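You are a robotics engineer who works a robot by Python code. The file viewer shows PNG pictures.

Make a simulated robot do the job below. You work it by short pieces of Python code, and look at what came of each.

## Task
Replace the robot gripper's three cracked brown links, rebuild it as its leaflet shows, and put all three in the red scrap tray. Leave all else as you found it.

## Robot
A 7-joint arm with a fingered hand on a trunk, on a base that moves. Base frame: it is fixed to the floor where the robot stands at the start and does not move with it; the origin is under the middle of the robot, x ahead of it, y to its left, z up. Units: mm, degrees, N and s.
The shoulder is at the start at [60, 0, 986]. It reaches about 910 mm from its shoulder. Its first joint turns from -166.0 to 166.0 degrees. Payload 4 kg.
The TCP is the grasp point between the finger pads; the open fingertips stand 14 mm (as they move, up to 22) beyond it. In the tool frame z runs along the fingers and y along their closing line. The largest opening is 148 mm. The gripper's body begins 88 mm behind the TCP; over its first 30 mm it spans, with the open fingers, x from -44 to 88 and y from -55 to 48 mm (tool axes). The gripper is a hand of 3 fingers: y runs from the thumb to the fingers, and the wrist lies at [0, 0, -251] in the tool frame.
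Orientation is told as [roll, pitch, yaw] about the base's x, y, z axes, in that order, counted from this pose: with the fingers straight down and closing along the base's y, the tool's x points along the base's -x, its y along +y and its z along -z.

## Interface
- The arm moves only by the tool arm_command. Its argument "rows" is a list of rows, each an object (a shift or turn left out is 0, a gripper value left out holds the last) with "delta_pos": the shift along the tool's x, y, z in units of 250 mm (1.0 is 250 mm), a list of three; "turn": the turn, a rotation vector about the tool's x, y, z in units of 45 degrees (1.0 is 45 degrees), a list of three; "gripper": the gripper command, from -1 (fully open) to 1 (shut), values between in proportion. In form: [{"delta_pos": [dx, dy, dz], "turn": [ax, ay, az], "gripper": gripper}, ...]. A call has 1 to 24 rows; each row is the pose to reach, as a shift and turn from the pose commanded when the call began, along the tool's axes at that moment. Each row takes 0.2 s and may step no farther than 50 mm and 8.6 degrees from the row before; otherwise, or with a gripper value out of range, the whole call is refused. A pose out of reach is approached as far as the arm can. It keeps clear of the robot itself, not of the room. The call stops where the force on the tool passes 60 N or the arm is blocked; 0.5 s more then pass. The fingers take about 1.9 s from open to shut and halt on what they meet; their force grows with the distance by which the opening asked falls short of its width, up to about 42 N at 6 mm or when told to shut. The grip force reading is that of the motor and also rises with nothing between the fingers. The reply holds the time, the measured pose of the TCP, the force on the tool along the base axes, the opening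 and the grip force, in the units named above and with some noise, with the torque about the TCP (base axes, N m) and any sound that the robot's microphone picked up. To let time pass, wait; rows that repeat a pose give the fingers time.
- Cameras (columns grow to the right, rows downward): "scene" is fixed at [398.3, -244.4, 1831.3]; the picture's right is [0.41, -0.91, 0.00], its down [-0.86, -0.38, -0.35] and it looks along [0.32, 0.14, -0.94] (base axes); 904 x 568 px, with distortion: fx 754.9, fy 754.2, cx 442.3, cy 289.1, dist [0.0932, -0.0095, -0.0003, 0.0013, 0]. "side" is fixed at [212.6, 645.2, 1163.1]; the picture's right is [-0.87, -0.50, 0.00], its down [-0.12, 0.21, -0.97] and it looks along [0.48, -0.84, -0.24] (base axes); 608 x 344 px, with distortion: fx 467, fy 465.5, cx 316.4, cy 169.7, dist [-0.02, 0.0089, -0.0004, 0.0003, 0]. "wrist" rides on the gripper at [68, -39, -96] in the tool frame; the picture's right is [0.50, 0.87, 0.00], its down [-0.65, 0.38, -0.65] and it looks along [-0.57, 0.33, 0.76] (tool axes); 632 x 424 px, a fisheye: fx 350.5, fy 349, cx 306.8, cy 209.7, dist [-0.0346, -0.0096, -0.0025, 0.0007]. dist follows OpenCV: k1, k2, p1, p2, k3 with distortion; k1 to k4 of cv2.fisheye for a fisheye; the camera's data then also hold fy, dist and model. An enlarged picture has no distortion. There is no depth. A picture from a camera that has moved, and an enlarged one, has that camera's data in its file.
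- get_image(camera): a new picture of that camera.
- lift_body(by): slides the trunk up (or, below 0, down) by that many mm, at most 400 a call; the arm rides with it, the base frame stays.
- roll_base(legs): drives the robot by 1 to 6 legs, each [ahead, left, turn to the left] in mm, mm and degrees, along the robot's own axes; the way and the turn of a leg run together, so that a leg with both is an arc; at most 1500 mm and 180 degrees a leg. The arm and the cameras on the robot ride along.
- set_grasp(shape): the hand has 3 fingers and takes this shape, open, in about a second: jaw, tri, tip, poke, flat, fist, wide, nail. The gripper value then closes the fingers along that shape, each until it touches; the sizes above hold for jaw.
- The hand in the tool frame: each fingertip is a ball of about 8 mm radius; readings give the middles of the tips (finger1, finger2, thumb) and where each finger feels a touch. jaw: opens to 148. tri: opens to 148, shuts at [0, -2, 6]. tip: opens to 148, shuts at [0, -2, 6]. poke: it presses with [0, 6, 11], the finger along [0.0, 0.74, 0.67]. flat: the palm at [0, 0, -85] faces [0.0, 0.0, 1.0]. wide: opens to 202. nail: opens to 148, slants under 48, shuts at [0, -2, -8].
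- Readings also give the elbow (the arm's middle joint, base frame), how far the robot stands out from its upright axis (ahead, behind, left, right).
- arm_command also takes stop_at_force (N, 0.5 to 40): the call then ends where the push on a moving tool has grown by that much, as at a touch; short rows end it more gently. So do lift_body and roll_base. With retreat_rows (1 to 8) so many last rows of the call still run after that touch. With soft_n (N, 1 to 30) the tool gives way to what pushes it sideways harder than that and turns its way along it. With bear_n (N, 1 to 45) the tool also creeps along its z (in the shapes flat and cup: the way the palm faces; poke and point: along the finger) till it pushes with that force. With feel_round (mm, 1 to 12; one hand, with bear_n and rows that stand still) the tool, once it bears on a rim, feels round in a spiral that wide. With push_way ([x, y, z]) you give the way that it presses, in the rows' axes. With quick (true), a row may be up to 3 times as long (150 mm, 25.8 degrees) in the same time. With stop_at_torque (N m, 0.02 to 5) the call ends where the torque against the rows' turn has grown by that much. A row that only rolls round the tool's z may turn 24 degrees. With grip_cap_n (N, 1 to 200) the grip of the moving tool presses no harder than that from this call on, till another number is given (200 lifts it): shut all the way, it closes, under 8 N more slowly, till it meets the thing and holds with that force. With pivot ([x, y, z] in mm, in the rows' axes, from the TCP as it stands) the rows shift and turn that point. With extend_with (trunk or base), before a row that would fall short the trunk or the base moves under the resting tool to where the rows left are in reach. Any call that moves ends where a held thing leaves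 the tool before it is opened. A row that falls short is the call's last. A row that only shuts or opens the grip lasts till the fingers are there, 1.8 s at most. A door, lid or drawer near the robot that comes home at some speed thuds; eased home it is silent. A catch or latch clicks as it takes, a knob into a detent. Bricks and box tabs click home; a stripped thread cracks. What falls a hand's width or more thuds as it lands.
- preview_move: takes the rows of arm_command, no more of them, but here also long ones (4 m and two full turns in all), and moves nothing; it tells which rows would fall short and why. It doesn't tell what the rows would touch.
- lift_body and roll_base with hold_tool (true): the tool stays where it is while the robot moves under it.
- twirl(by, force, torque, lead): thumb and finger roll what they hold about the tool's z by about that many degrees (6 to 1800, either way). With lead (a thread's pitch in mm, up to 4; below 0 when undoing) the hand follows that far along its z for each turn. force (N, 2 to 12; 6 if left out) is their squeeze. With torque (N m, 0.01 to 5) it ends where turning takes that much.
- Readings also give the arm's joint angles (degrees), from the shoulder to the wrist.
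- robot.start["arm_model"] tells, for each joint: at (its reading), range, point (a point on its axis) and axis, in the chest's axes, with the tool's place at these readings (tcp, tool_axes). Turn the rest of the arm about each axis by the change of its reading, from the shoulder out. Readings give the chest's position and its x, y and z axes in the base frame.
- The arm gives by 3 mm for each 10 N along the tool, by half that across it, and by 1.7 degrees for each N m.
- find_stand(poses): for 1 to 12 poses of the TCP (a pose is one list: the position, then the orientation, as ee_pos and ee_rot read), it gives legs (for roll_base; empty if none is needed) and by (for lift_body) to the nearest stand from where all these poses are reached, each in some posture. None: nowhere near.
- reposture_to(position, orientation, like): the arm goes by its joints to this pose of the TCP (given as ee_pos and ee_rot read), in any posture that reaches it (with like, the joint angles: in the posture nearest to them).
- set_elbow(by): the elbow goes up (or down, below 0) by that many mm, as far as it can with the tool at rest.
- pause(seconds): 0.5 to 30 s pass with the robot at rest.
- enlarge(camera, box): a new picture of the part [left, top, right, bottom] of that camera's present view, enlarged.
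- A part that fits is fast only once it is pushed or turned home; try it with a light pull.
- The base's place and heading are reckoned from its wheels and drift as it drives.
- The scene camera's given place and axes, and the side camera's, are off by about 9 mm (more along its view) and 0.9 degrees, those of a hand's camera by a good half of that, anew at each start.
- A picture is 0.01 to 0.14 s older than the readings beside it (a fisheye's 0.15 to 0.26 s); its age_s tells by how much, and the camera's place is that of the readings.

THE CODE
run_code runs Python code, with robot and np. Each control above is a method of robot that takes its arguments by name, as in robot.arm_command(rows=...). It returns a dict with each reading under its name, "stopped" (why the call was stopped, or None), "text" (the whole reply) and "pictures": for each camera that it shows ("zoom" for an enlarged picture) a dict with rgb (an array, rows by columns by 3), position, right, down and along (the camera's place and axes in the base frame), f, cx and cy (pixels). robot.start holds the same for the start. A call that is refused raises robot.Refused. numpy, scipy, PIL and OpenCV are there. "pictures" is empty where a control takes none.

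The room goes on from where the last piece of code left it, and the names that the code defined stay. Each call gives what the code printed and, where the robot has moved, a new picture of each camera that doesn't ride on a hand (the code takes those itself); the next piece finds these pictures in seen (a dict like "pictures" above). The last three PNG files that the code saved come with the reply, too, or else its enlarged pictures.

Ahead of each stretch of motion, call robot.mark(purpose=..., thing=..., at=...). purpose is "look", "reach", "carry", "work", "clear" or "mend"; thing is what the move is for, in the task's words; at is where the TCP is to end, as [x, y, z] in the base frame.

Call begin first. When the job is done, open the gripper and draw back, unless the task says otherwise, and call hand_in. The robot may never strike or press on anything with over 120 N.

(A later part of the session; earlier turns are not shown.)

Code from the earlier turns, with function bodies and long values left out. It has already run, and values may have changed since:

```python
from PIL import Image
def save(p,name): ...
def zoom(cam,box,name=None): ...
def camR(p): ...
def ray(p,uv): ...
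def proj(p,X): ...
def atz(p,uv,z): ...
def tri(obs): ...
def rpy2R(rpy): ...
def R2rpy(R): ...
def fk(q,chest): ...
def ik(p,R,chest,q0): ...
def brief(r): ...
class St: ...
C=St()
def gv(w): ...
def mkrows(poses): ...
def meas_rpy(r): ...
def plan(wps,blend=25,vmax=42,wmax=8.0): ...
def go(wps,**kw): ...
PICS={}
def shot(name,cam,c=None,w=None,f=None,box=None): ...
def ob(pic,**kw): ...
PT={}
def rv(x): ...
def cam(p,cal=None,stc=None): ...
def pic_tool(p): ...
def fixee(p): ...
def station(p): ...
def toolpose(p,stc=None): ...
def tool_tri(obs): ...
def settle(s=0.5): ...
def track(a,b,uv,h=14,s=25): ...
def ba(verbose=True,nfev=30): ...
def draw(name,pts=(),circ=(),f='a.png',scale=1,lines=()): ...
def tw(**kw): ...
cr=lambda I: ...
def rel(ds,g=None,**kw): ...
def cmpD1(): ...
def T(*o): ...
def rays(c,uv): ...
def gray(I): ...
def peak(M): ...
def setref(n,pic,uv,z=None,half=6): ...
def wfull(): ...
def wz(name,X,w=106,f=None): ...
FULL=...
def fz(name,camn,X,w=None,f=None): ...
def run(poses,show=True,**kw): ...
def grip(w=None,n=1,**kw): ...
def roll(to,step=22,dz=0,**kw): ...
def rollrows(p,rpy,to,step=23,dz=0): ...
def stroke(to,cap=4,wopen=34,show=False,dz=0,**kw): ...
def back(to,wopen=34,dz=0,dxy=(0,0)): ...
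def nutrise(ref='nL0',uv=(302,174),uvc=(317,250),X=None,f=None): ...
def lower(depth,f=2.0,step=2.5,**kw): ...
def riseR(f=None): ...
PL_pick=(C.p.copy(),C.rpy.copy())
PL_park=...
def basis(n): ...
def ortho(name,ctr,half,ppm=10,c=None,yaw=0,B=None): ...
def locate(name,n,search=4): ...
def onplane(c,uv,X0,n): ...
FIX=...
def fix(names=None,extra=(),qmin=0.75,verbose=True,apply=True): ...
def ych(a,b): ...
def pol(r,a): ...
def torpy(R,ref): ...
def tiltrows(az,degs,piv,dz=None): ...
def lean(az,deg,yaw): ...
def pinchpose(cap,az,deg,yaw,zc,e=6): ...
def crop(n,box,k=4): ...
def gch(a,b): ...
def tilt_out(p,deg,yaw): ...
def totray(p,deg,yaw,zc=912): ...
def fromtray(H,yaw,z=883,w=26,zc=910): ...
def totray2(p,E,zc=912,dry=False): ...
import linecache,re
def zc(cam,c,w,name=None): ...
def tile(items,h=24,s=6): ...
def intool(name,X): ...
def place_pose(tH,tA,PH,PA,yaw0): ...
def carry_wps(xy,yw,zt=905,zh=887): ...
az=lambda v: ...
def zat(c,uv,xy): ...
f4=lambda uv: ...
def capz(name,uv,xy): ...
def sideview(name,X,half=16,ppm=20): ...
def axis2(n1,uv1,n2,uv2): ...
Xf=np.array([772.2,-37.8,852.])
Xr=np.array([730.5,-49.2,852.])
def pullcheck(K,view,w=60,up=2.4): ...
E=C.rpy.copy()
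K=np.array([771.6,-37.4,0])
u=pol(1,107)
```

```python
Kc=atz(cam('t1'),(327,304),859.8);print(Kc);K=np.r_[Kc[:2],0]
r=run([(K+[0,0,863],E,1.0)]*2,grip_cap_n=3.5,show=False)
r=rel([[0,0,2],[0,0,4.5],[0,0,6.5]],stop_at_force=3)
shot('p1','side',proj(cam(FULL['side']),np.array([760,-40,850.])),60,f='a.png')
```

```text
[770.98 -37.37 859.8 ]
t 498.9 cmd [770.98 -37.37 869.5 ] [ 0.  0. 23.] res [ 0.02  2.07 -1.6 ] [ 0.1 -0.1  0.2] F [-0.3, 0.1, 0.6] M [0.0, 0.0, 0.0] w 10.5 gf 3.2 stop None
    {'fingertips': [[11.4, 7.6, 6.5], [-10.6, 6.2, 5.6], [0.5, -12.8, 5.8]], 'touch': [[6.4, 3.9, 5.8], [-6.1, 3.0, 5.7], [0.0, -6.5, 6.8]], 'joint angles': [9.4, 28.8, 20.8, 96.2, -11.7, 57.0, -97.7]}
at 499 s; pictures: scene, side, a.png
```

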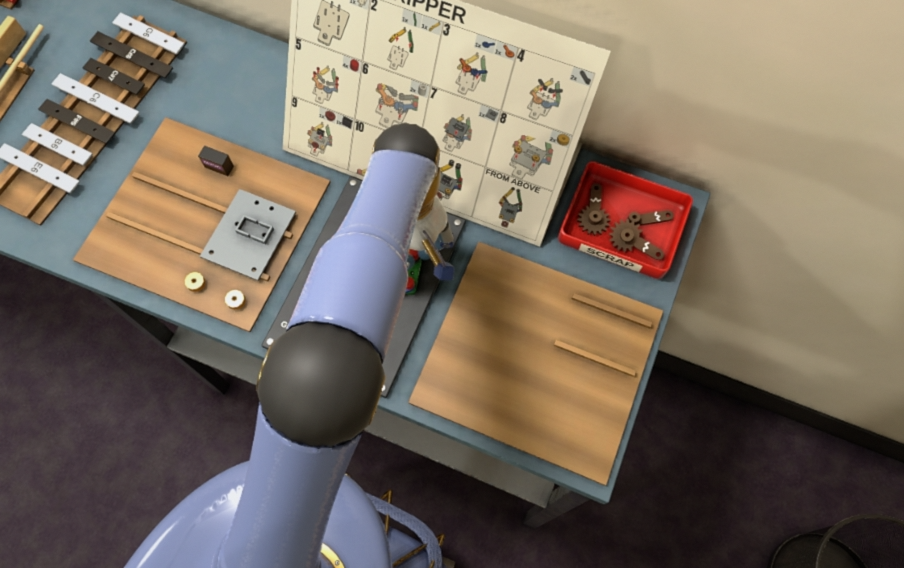

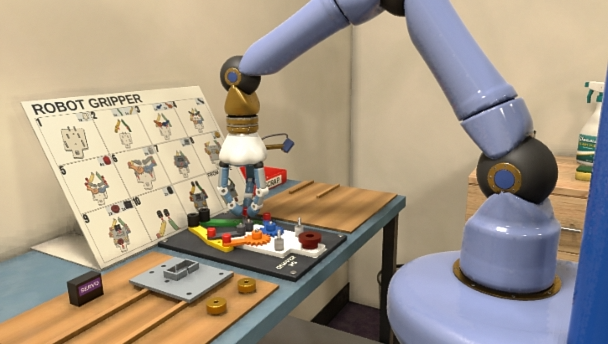

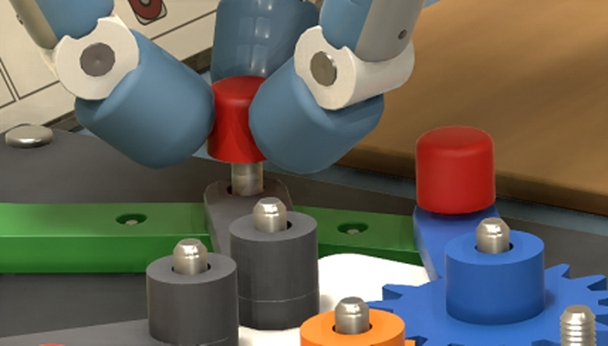

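```python
r=rel([[0,0,-2.2],[0,0,-4.4],[0,0,-6.2]],stop_at_force=3,show=False);print(r['stopped'],r['wrist_force'])
robot.mark(purpose='work',thing='press the red cap on the green front pin home',at=[K[0],K[1],874])
r=grip(21,n=1,show=False)
r=run([(K+[0,0,z_],E,None) for z_ in (867,874,880,883)],show=False)
r=grip(None,n=1,grip_cap_n=4,show=False);print(r.get('heard'),r['ee_pos'])
shot('p0','side',proj(cam(FULL['side']),np.array([760,-40,855.])),60,f='a.png')
r=run([(K+[0,0,z_],E,None) for z_ in (879.5,875.5,871.5,868,865.5,865,865)])
shot('p1','side',proj(cam(FULL['side']),np.array([760,-40,855.])),60,f='b.png')
Image.fromarray(np.hstack([sideview(n,Xf,12) for n in ('cg0','p0','p1')])).save('c.png')
```

```text
None [-0.5, 0.4, -1.0]
None [770.9, -36.1, 881.1]
t 505.3 cmd [770.98 -37.37 865.  ] [ 0.  0. 23.] res [-0.38  2.37  7.4 ] [ 0.  -0.3  0.2] F [-1.4, 1.0, 20.8] M [0.03, 0.06, -0.04] w 0.0 gf 4.0 stop None
    {'fingertips': [[6.1, 1.8, 6.2], [-6.0, 2.3, 6.3], [-0.4, -8.0, 6.9]], 'touch': [[3.4, 1.2, 12.4], [-2.7, 0.5, 12.2], None], 'joint angles': [9.6, 28.4, 21.0, 96.2, -11.5, 57.2, -97.9], 'heard': 'snap'}
at 505 s; pictures: scene, side, a.png, b.png, c.png
```

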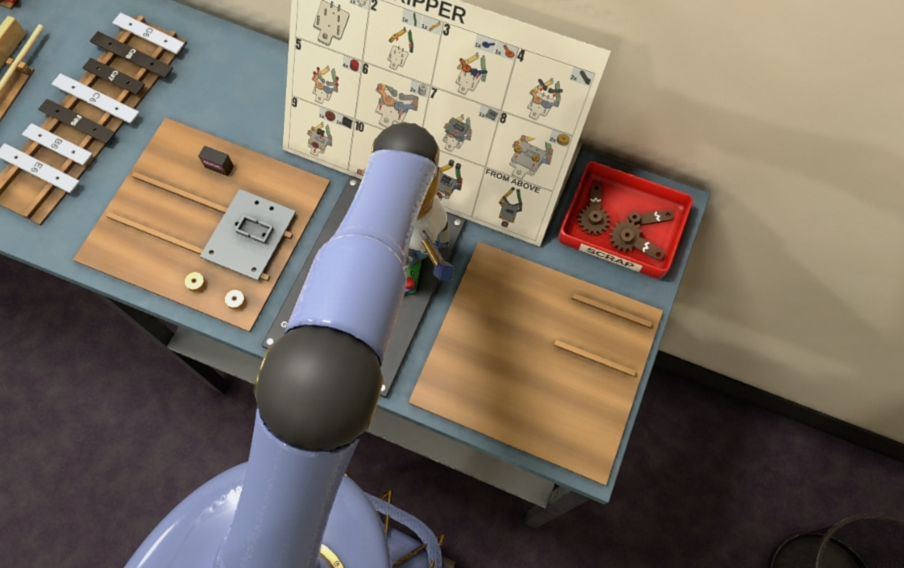

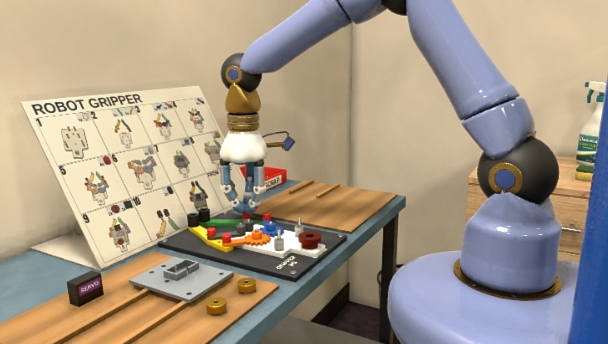

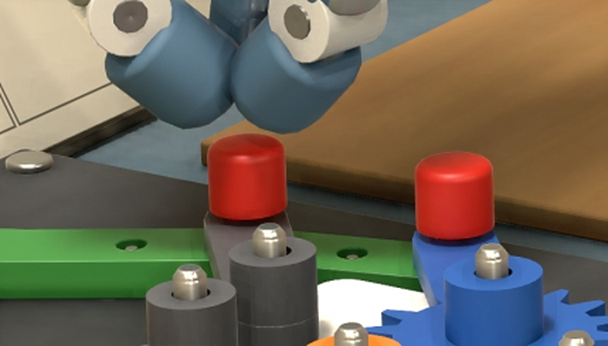

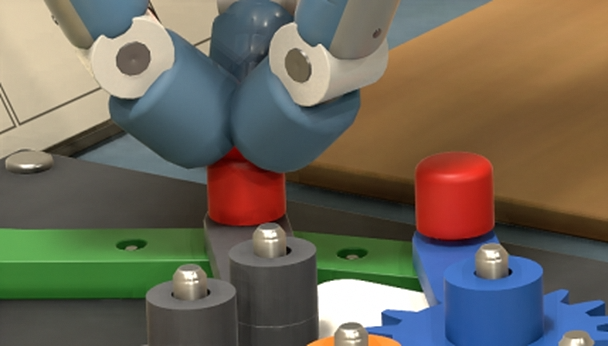

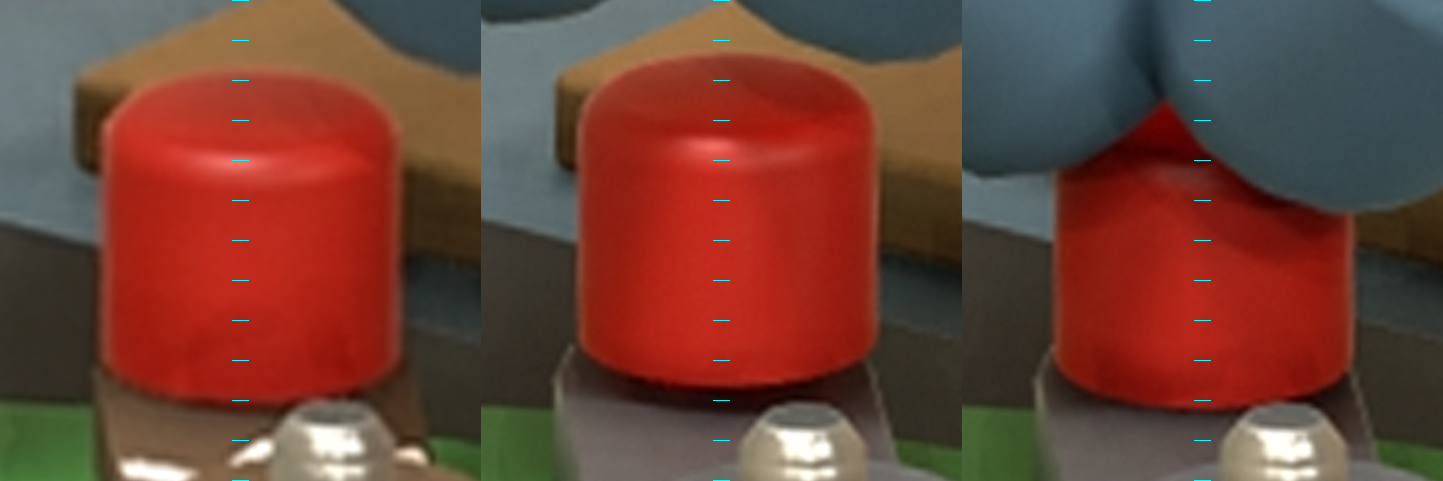

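```python
KF=K.copy();P=atz(cam('S25'),(673,367),858.5);print(P)
K2=np.array([P[0]-0.5,P[1]-0.1,0]);robot.mark(purpose='work',thing='press the red cap on the green rear pin home again',at=[K2[0],K2[1],874])
r=go([dict(p=K+[0,0,883],v=9,b=3),dict(p=K2+[0,0,883],yaw=36,v=16,b=3),dict(p=K2+[0,0,879.5],v=4)],show=False)
shot('p0','side',proj(cam(FULL['side']),np.array([760,-40,855.])),60);print(r['ee_pos'],r['wrist_force'])
E=C.rpy.copy()
r=run([(K2+[0,0,z_],E,None) for z_ in (875.5,871.5,868,865.5,865,865)])
shot('p2','side',proj(cam(FULL['side']),np.array([760,-40,855.])),60)
Image.fromarray(np.hstack([sideview(n,Xr,12) for n in ('cg0','p0','p2')])).save('c.png')
if r.get('heard')=='snap':
    robot.mark(purpose='work',thing='check the red cap with a light pull',at=[K2[0],K2[1],864])
    r=pullcheck(K2,np.array([748,-44,850.]),45)
```

```text
[730.04 -48.01 858.5 ]
[728.8, -47.8, 879.8] [0.0, -0.3, 0.3]
t 508.4 cmd [729.54 -48.11 865.  ] [ 0.  0. 36.] res [-0.04  0.81  8.4 ] [-0.3 -0.2  0. ] F [-1.7, 0.4, 21.0] M [0.04, 0.03, 0.0] w 0.0 gf 4.1 stop None
    {'fingertips': [[6.0, 1.6, 6.2], [-5.9, 2.8, 5.8], [-0.4, -8.0, 6.9]], 'touch': [[4.2, 1.1, 11.9], [-3.4, 0.4, 11.3], None], 'joint angles': [14.3, 22.4, 24.3, 106.1, -11.3, 53.6, -111.1], 'heard': 'snap'}
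None 20.7
None [729.3, -47.8, 861.5]
t 512.8 cmd [729.54 -48.11 863.7 ] [ 0.  0. 36.] res [ 0.06  1.61 -0.8 ] [ 0.  -0.1  0.1] F [0.6, -0.2, -0.5] M [0.04, 0.0, 0.01] w 10.2 gf 2.9 stop None
    {'fingertips': [[12.1, 6.9, 5.1], [-10.8, 7.8, 7.2], [-0.5, -14.0, 7.0]], 'touch': [[6.4, 4.1, 6.9], [-5.8, 3.1, 6.6], [0.2, -7.9, 6.4]], 'joint angles': [14.2, 23.2, 24.1, 106.7, -11.8, 52.5, -110.7]}
at 513 s; pictures: scene, side, c.png, a.png, b.png
```

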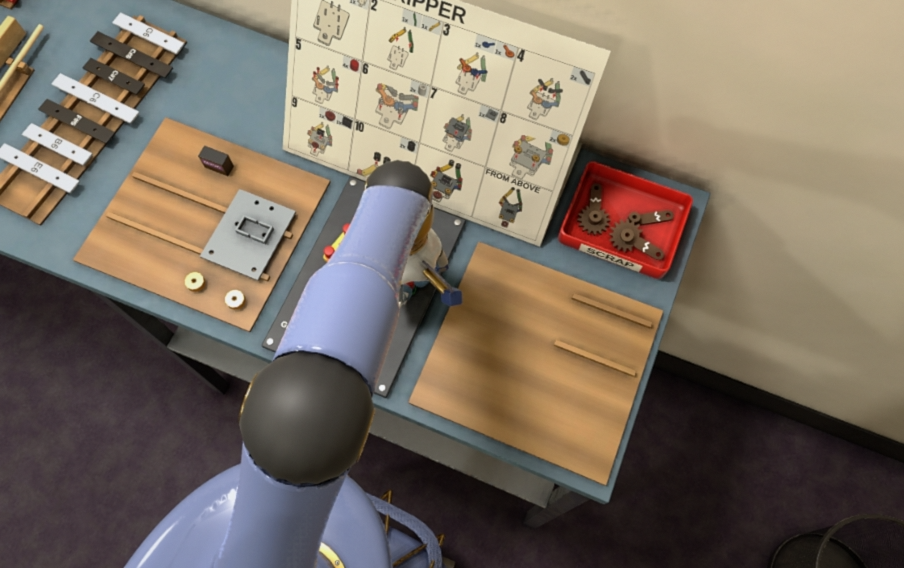

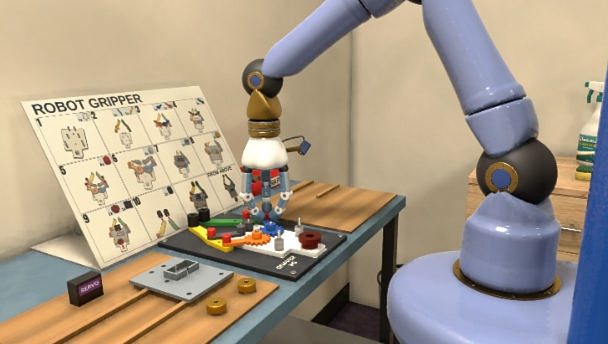

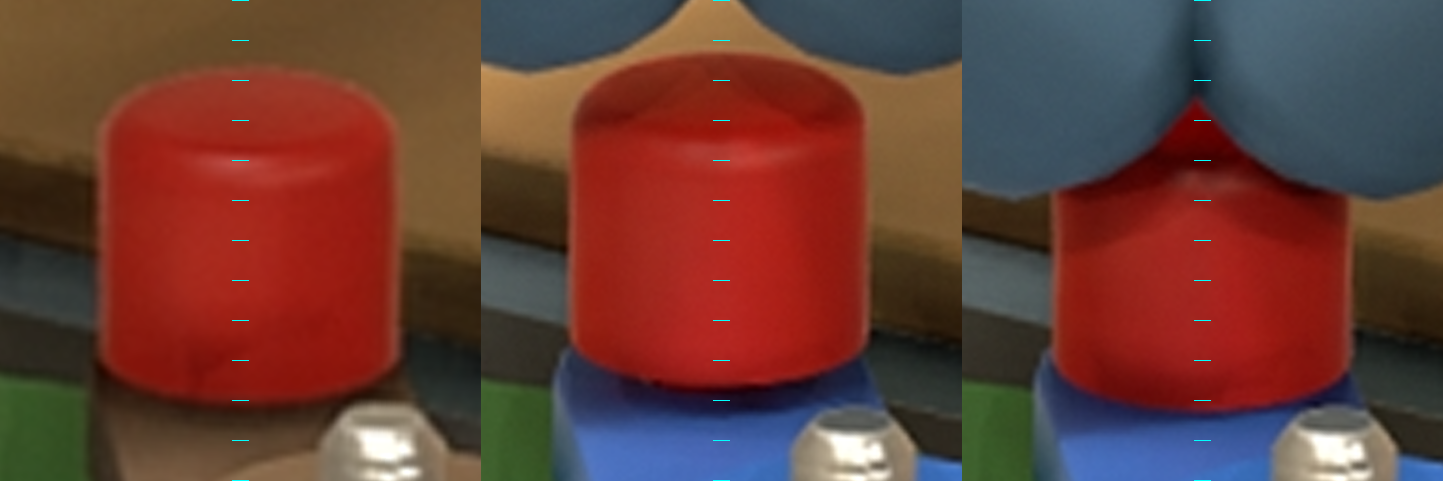

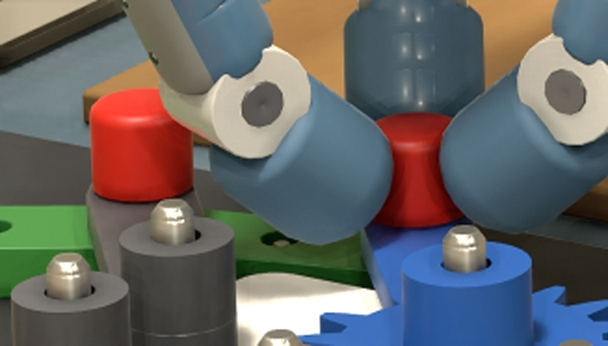

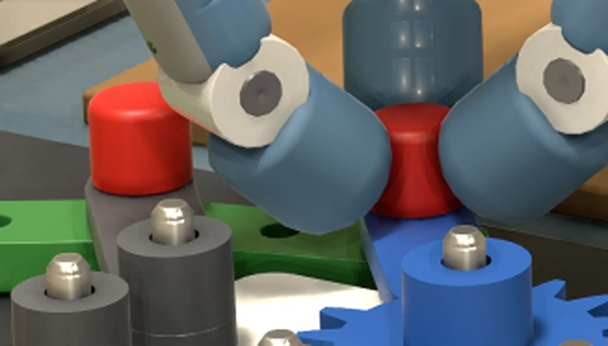

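```python
r=rel([[0,0,-1.4],[0,0,-2.6]],stop_at_force=4,show=False)
r=grip(22,n=1,show=False)
robot.mark(purpose='work',thing='check the red cap on the green front pin with a light pull',at=[KF[0],KF[1],864])
r=go([dict(p=[C.p[0],C.p[1],881],v=9,b=5),dict(p=KF+[0,0,881],yaw=18,b=5),dict(p=KF+[0,0,862],v=7)],show=False);print(r['wrist_force'],r['ee_pos'])
r=grip(None,n=2,grip_cap_n=3.5,show=False)
fz('p0','side',np.array([760,-40,850.]),50,f='a.png')
r=rel([[0,0,1.2],[0,0,2.4]],stop_at_force=3)
fz('p1','side',np.array([760,-40,850.]),50,f='b.png')
save(PICS['pl1'],'c.png')
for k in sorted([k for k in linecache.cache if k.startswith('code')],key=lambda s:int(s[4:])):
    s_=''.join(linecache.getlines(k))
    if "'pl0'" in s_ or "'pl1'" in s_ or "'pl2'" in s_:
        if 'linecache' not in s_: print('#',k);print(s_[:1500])
```

```text
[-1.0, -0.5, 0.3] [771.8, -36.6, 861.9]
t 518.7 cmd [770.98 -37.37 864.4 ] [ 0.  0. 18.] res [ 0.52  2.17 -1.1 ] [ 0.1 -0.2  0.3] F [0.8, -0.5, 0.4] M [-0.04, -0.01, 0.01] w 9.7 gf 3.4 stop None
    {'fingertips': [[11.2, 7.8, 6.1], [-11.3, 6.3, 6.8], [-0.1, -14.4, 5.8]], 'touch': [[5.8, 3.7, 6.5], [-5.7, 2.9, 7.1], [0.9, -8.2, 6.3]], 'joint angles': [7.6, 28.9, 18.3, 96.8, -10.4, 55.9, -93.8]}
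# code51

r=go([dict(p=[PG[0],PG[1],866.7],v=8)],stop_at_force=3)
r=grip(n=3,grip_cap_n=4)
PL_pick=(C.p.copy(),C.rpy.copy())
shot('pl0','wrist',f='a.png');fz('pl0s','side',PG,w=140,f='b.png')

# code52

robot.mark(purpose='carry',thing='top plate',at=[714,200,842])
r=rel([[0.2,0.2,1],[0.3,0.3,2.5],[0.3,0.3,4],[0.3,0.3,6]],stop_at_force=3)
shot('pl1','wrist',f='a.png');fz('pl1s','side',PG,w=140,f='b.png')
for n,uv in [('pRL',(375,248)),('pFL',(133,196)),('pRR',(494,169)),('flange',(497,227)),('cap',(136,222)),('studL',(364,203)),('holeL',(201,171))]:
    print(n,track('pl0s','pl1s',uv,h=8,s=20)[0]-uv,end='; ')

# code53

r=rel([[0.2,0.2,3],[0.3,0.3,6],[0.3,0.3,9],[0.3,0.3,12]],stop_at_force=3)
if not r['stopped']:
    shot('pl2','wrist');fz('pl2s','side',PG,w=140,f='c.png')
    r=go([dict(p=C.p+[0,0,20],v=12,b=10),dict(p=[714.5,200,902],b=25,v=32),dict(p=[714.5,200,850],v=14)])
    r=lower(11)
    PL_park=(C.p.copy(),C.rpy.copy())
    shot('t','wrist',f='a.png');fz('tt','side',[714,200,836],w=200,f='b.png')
at 519 s; pictures: scene, side, a.png, b.png, c.png
```

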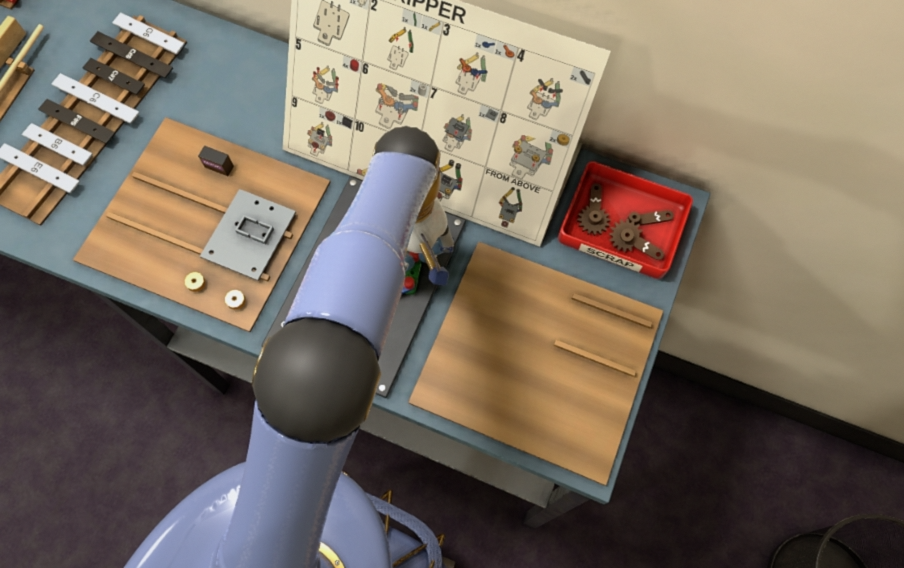

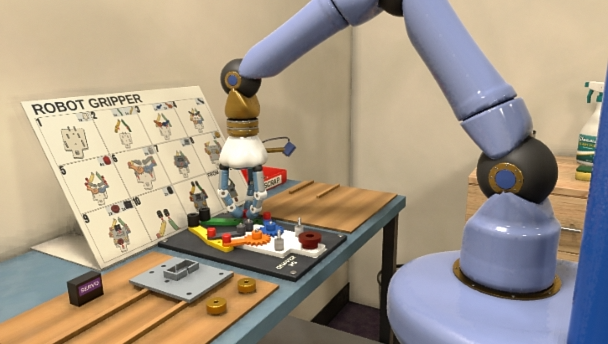

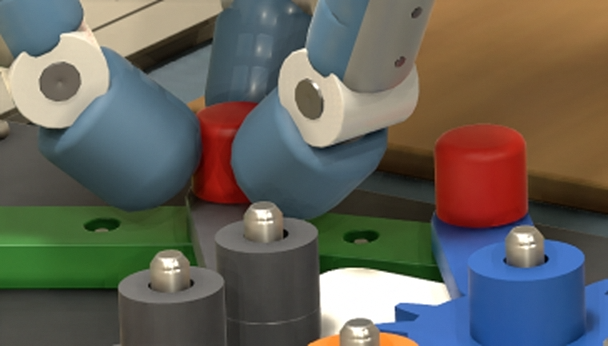

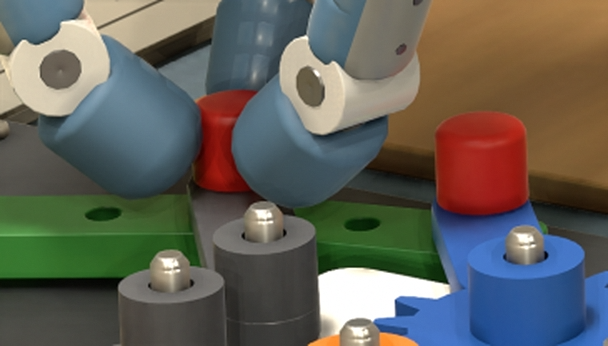

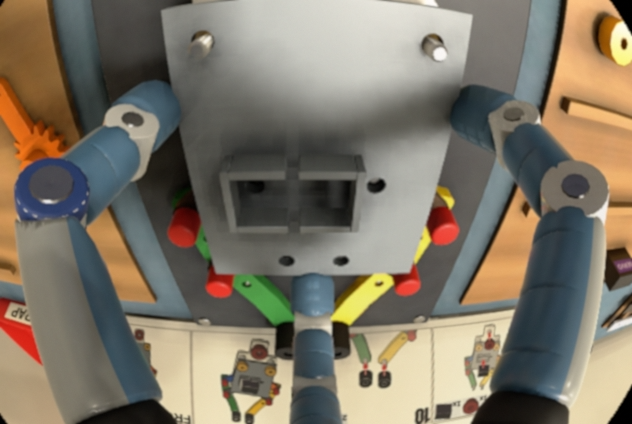

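```python
r=rel([[0,0,-1.4],[0,0,-2.6]],stop_at_force=4,show=False)
robot.mark(purpose='clear',thing='red cap on the green front pin',at=[C.p[0],C.p[1],900])
r=grip(22,n=1,show=False)
fz('PS','scene',np.array([710,200,838.]),170,f='a.png');fz('PD','side',np.array([710,200,838.]),130,f='b.png')
print(PL_pick,PL_park)
```

```text
(array([690.73,  11.87, 866.7 ]), array([  0.  ,   0.  , -28.59])) (array([714.5 , 200.  , 843.29]), array([  0.  ,   0.  , -28.59]))
at 521 s; pictures: scene, side, a.png, b.png
```

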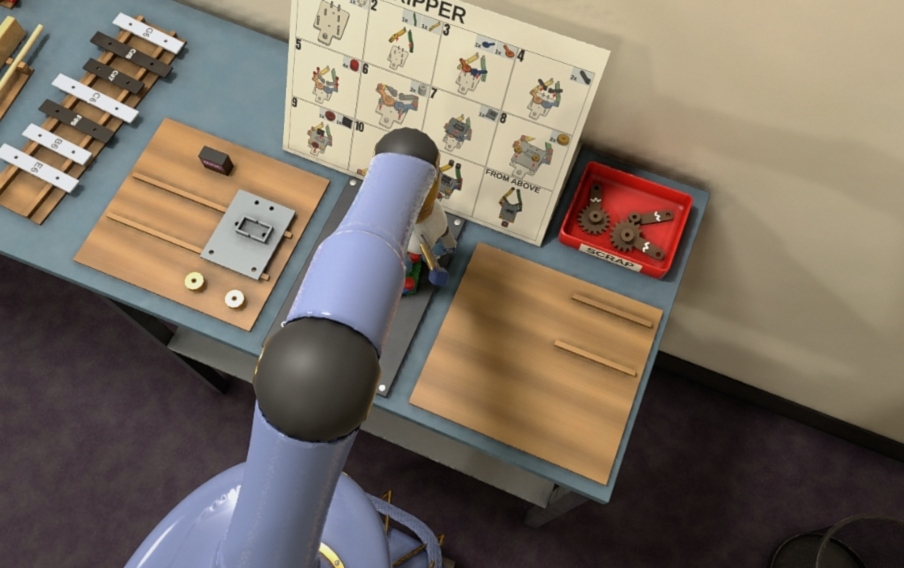

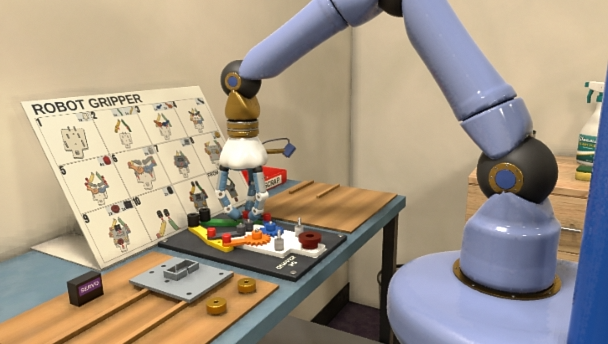

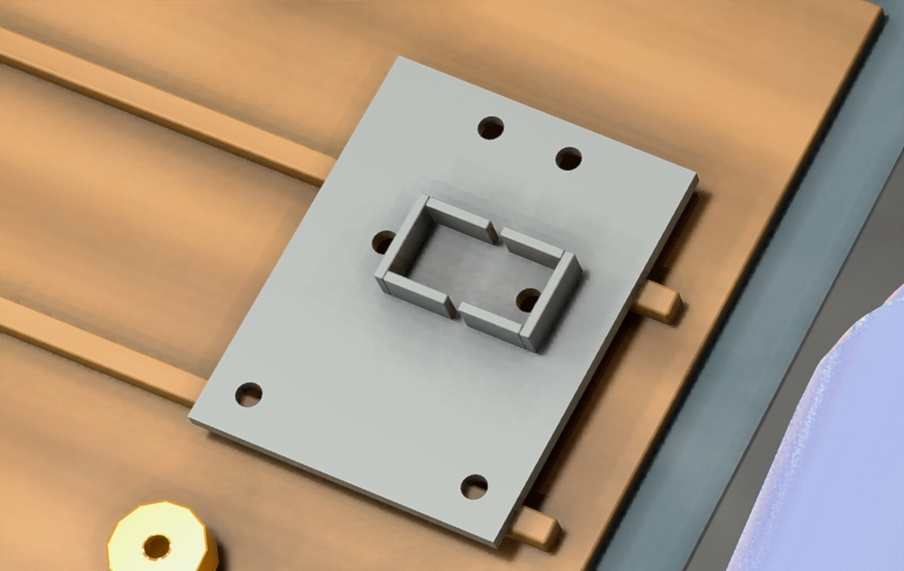

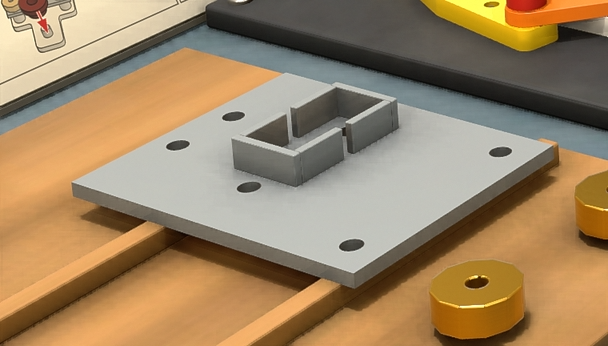

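```python
PLp={n:T('PS',a_,'PD',b_) for n,(a_,b_) in dict(sL=((248.5,394.5),(351,245)),sR=((474,486.5),(500,152)),fL=((490.5,127.5),(177,145.5)),fR=((568,158.5),(233,116)),cFL=((400,56),(72,182)),cFR=((698,174),(286,73)),cRL=((188,417),(354,274)),cRR=((496,543),(553,145))).items()}
for n,v in PLp.items(): print(n,v)
PLp={n:v[0] for n,v in PLp.items()}
ctr=np.mean([PLp[n] for n in ('cFL','cFR','cRL','cRR')],0);pyaw=az((PLp['fL']+PLp['fR']-PLp['sL']-PLp['sR'])/2);print(ctr,pyaw,az(PLp['sL']-PLp['sR'])-90)
PG=ctr+pol(5,pyaw);PG[2]=ctr[2]+4.2;print(PG)
robot.mark(purpose='reach',thing='top plate',at=[float(v) for v in PG])
r=go([dict(p=C.p+[0,0,18],v=8,b=2),dict(p=[C.p[0],C.p[1],905],v=18,b=14),dict(p=[PG[0],PG[1],900],yaw=pyaw-30,w=120,b=14,v=34),dict(p=[PG[0],PG[1],868],v=10)])
settle();fix(names=FIX+['gh1','gh2','yh1','yh2'])
shot('t0','wrist',f='a.png');fz('t2','side',np.array([710,200,845.]),170,f='b.png');shot('S26','scene',(362,290),170,f='c.png')
```

```text
sL (array([659.06, 231.04, 840.97]), [0.15, 0.15])
sR (array([660.99, 163.24, 840.89]), [0.09, 0.09])
fL (array([755.55, 211.97, 840.83]), [0.05, 0.05])
fR (array([756.05, 187.99, 841.05]), [0.06, 0.06])
cFL (array([764.43, 245.62, 840.73]), [0.06, 0.06])
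cFR (array([767.1 , 153.89, 840.36]), [0.2, 0.2])
cRL (array([646.7 , 242.39, 840.65]), [0.06, 0.06])
cRR (array([649.66, 150.27, 840.48]), [0.27, 0.27])
[706.97 198.04 840.56] 1.6980369800861959 1.6339116331506034
[711.97 198.19 844.76]
t 524.3 cmd [711.97 198.19 868.  ] [  0.    0.  -28.3] res [-0.07 -0.09 -0.1 ] [0.  0.  0.3] F [0.5, 1.1, 0.6] M [0.01, 0.02, 0.0] w 118.1 gf 0.0 stop None
    {'fingertips': [[57.4, 34.3, 5.8], [-59.1, 33.9, 6.0], [-0.2, -68.2, 5.0]], 'joint angles': [-24.7, 32.4, 14.0, 89.4, -8.7, 59.4, -21.0]}
pause: pos [711.9, 198.1, 868.1] [0.0, 0.0, -28.0] res [-0.07 -0.09  0.1 ] F [-0.3, -0.2, 0.1] M [-0.01, 0.0, 0.02] w 118.1 0.0 [[57.4, 34.3, 5.8], [-59.1, 33.9, 6.0], [-0.2, -68.2, 5.0]]
fix [711.35 197.72 868.58] [ -0.03  -0.02 -28.02] sd [0.99 0.54 0.68] cmd [711.97 198.19 868.  ] [  0.    0.  -28.3] corr [-0.03 -0.04 -0.02  0.    0.   -0.  ]
    [('rFL', 0.85, 0.0)]
at 525 s; pictures: scene, side, a.png, b.png, c.png
```

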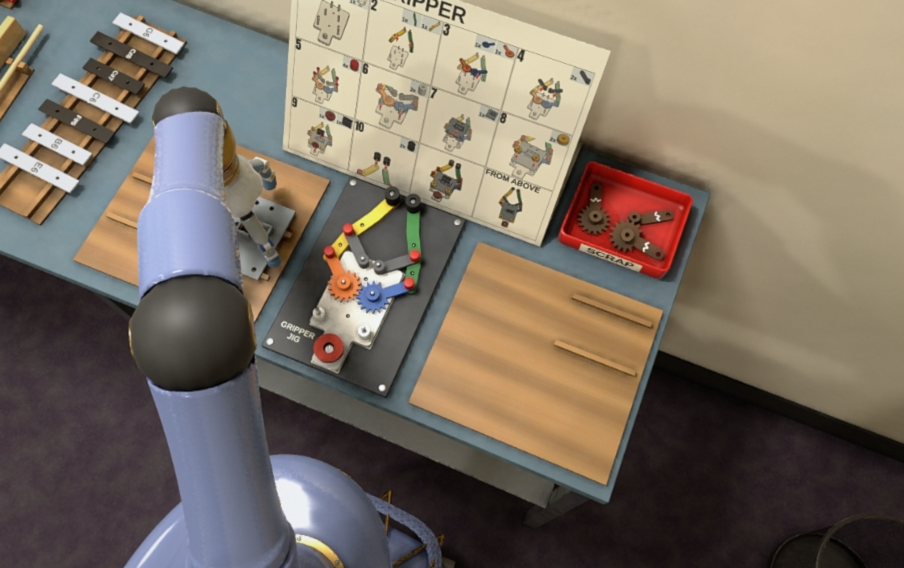

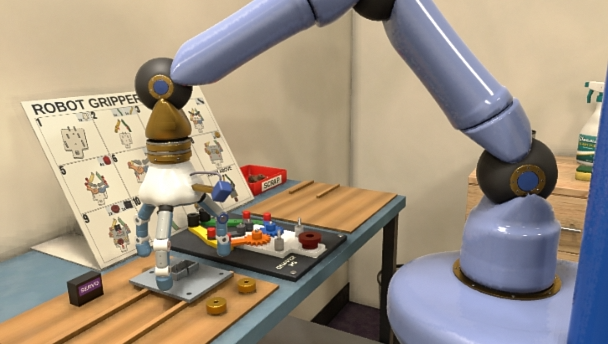

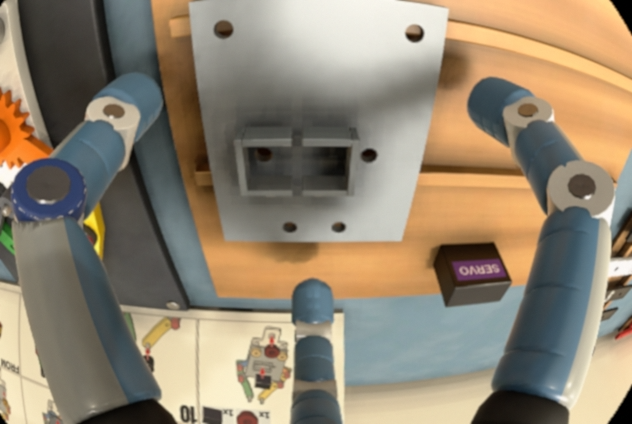

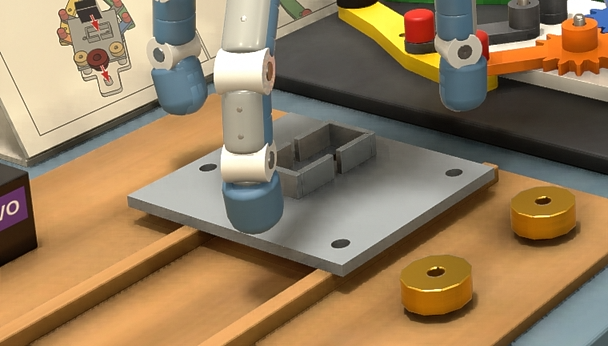

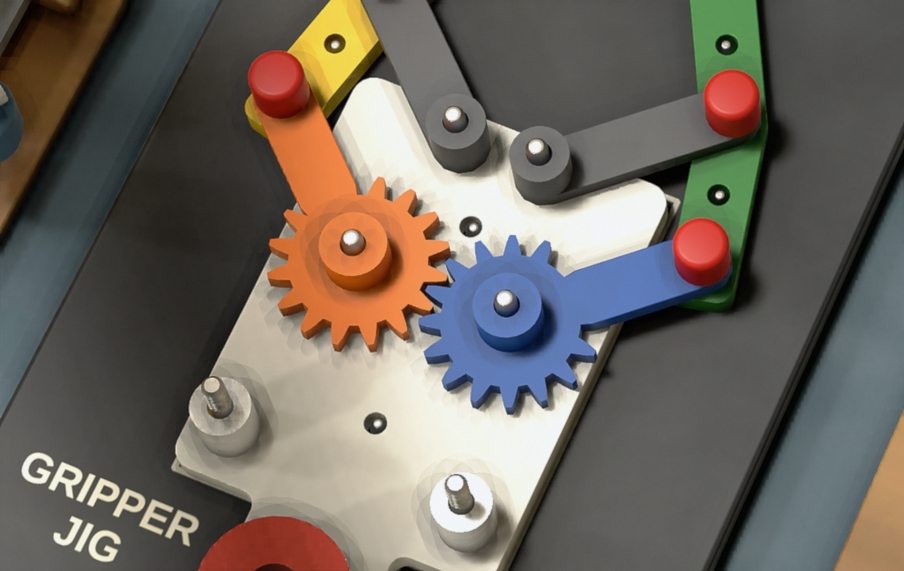

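```python
import inspect
print(C.p,C.rpy,C.g,PG)
wfull()
```

```text
[711.97 198.19 868.  ] [  0.    0.  -28.3] -0.6216216216216217 [711.97 198.19 844.76]
at 525 s; pictures: none, as the robot has not moved
```

```python
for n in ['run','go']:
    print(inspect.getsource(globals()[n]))
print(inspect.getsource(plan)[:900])
print(PT.keys(),FIX)
print(PLp)
save(PICS['_wf'],'a.png')
save(PICS['pl1'],'b.png')
save(PICS['S26'],'c.png')
```

```text
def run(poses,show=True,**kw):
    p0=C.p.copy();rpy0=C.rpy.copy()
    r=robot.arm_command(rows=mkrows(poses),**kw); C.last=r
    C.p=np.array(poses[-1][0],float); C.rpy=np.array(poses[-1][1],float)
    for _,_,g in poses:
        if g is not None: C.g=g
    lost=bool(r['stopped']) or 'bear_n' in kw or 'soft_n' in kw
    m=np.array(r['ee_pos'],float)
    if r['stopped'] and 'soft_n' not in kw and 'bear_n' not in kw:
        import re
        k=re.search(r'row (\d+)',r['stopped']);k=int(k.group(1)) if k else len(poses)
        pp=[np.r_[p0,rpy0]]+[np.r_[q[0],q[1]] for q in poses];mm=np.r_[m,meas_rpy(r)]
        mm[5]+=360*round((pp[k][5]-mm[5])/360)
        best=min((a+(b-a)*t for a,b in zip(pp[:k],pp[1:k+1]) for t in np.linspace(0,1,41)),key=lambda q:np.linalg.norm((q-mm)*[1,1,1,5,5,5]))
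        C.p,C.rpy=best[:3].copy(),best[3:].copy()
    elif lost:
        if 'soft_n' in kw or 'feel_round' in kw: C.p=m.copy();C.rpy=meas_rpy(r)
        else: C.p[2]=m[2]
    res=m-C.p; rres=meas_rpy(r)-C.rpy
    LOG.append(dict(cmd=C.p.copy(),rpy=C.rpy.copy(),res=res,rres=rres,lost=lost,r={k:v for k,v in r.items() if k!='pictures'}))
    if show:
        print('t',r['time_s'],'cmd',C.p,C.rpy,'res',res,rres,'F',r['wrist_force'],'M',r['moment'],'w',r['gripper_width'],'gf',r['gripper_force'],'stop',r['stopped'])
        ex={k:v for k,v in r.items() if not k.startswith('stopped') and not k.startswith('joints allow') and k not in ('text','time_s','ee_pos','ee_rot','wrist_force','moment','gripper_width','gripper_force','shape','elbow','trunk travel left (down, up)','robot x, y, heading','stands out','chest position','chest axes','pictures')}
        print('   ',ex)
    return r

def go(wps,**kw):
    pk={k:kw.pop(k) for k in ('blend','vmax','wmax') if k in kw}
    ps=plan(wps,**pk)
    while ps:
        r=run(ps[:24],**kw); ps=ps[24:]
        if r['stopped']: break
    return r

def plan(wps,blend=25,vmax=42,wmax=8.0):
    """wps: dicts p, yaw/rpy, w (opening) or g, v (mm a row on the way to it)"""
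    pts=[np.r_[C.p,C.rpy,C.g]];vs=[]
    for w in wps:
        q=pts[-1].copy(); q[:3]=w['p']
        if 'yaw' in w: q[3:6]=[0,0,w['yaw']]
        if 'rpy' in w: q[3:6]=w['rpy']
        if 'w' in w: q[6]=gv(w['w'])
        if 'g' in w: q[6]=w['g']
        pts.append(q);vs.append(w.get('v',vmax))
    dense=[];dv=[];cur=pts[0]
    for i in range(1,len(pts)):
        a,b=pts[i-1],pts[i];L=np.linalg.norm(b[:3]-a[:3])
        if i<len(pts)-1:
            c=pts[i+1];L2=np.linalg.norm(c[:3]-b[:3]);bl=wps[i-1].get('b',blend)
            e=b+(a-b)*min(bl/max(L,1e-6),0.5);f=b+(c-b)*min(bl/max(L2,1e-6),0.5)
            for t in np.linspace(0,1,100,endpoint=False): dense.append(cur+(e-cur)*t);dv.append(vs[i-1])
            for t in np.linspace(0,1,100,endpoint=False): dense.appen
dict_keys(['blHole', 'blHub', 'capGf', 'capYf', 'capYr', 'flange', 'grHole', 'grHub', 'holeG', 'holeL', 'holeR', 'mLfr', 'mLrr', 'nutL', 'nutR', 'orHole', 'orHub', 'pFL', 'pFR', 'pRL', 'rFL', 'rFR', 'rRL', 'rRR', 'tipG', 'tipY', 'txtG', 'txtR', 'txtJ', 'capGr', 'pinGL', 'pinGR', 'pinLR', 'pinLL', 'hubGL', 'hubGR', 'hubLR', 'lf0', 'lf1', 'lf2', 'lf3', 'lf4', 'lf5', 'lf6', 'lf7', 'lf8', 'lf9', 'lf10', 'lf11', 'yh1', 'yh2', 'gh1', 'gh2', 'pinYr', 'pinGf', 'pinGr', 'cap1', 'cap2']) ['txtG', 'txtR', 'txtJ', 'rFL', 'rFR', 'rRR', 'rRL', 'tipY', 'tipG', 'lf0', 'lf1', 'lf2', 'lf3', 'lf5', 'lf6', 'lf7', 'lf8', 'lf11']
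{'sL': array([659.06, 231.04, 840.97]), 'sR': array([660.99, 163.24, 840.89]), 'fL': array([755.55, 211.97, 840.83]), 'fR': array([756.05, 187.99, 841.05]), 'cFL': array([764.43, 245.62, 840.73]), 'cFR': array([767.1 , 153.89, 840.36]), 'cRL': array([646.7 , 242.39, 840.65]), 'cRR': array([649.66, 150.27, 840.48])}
at 525 s; pictures: a.png, b.png, c.png
```

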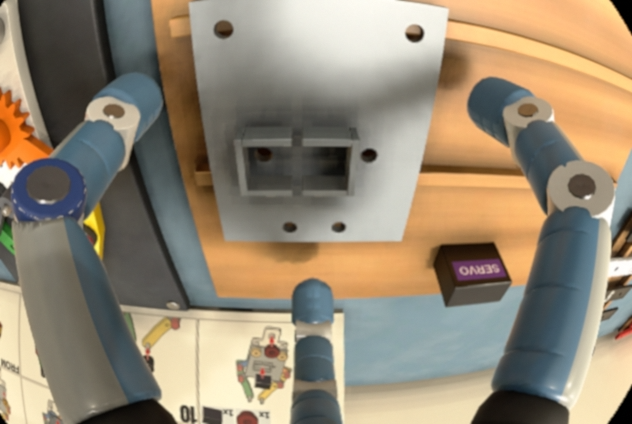

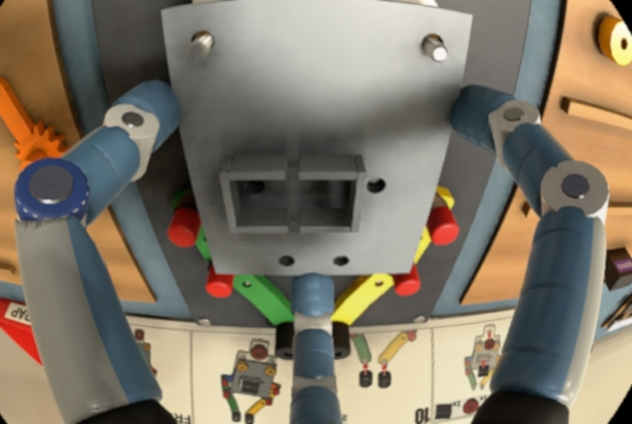

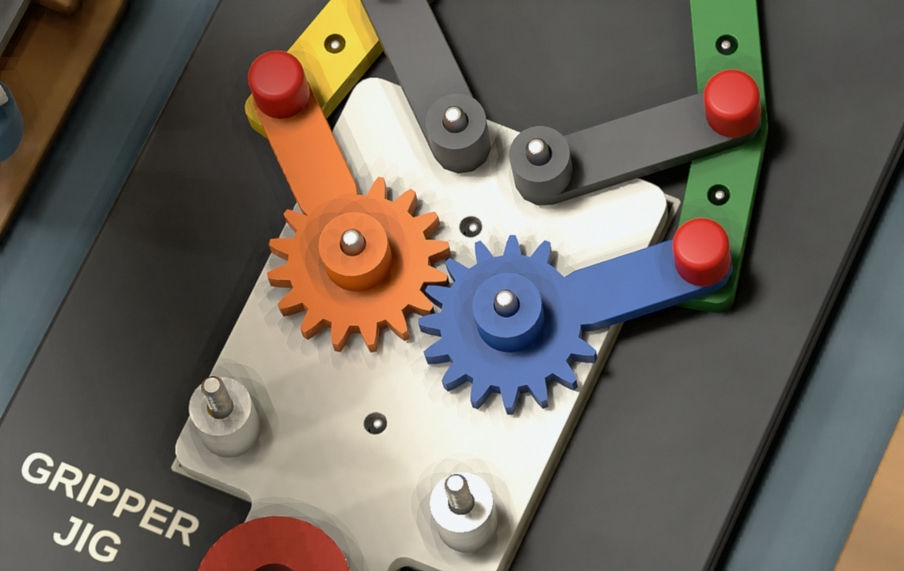

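```python
c=cam('_wf')
for k,v in PLp.items(): print(k,proj(c,v).round(1))
print(PL_pick,PL_park)
print(toolpose('_wf')[0],R2rpy(toolpose('_wf')[1]))
```

```text
sL [414.1  32.8]
sR [222.4  29.1]
fL [338.7 227.5]
fR [289.6 227.5]
cFL [400.3 240.5]
cFR [224.1 240. ]
cRL [447.1   7.1]
cRR [186.3   2.7]
(array([690.73,  11.87, 866.7 ]), array([  0.  ,   0.  , -28.59])) (array([714.5 , 200.  , 843.29]), array([  0.  ,   0.  , -28.59]))
[711.35 197.72 868.58] [ -0.03  -0.02 -28.02]
at 525 s; pictures: none, as the robot has not moved
```

```python
robot.mark(purpose='reach',thing='top plate',at=[float(v) for v in PG])
r=go([dict(p=PG,v=8)],stop_at_force=3)
if not r['stopped']:
    r=grip(n=3,grip_cap_n=4)
wfull();save(PICS['_wf'],'a.png')
fz('t','side',np.array([707,198,841.]),w=160,f='b.png')
```

```text
t 526.2 cmd [711.97 198.19 844.76] [  0.    0.  -28.3] res [-0.97 -0.09 -2.36] [-0.1  0.1  0.3] F [-0.1, 0.3, 0.7] M [0.0, 0.01, -0.01] w 118.1 gf 0.0 stop None
    {'fingertips': [[57.4, 34.3, 5.8], [-59.1, 33.9, 6.0], [-0.2, -68.2, 5.0]], 'joint angles': [-24.9, 34.1, 13.7, 91.0, -9.2, 56.1, -20.6]}
t 527.8 cmd [711.97 198.19 844.76] [  0.    0.  -28.3] res [-0.87  0.01 -2.06] [0.  0.  0.3] F [0.0, -1.2, 1.2] M [-0.01, 0.03, 0.0] w 102.4 gf 4.0 stop None
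    {'mean force': [0.04, 0.05, 0.08], 'fingertips': [[49.8, 29.0, 5.1], [-49.1, 28.4, 6.1], [0.2, -61.9, 5.3]], 'touch': [[46.9, 24.1, 5.8], [-44.9, 24.5, 6.1], [3.3, -57.3, 5.4]], 'joint angles': [-24.9, 34.1, 13.7, 90.9, -9.2, 56.1, -20.6]}
at 528 s; pictures: scene, side, a.png, b.png
```

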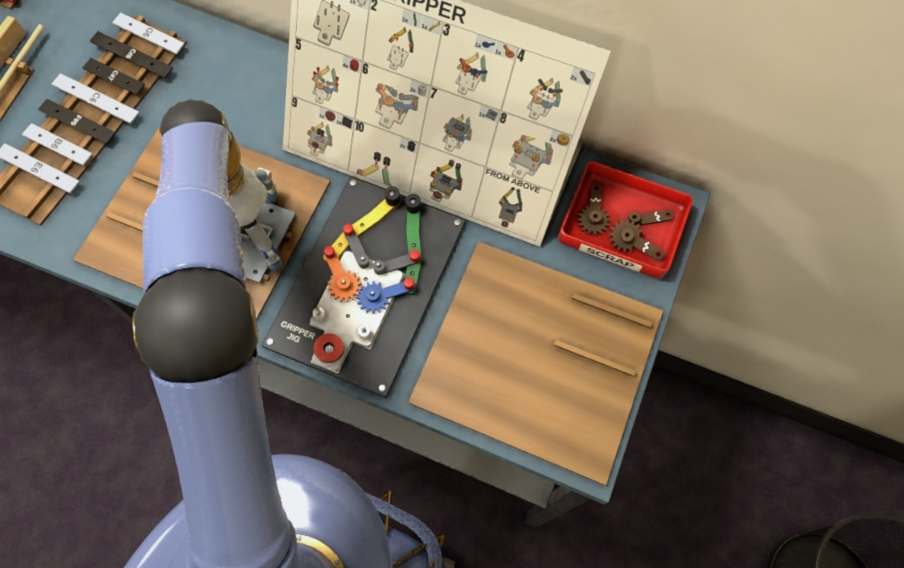

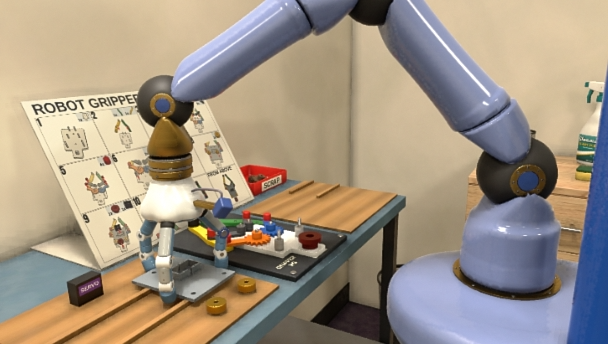

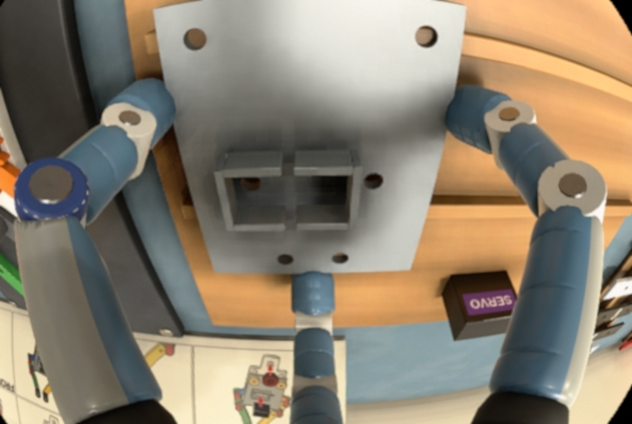

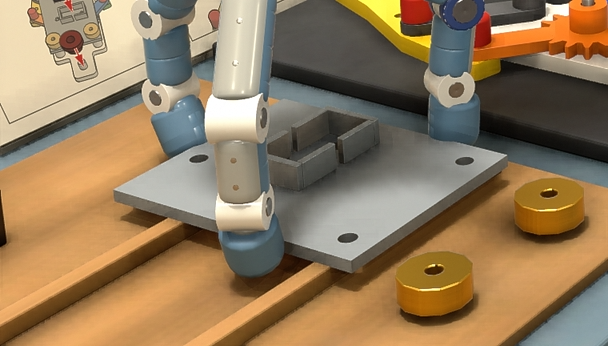

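```python
PICS['ph0']=PICS['_wf']
fz('S27','scene',np.array([685,10,860.]),w=150)
fz('D27','side',np.array([685,10,860.]),w=101)
pinuv={'sL':(212,384),'sR':(455,482),'gL':(351,237),'gR':(505,299),'fL':(453,115),'fR':(536,147)}
print(PICS['S26']['cx'],PICS['S26']['cy'],PICS['S27']['cx'],PICS['S27']['cy'],PICS['S26']['f'],PICS['S27']['f'])
save(PICS['S27'],'a.png');save(PICS['D27'],'b.png');save(PICS['pl0'],'c.png')
print([ (k,PICS[k]['cmd'],toolpose(k)[0],PICS[k]['st']) for k in ('pl0','pl1','pl2')])
```

```text
878.7 280.3 961.8 264.8 4027.4 4528.7
[('pl0', (array([690.73,  11.87, 866.7 ]), array([  0.  ,   0.  , -28.59])), array([690.74,  11.19, 866.29]), 59), ('pl1', (array([691.03,  12.17, 872.7 ]), array([  0.  ,   0.  , -28.59])), array([689.47,  12.72, 872.83]), 60), ('pl2', (array([691.33,  12.47, 884.7 ]), array([  0.  ,   0.  , -28.59])), array([690.45,  12.17, 886.03]), 61)]
at 528 s; pictures: a.png, b.png, c.png
```

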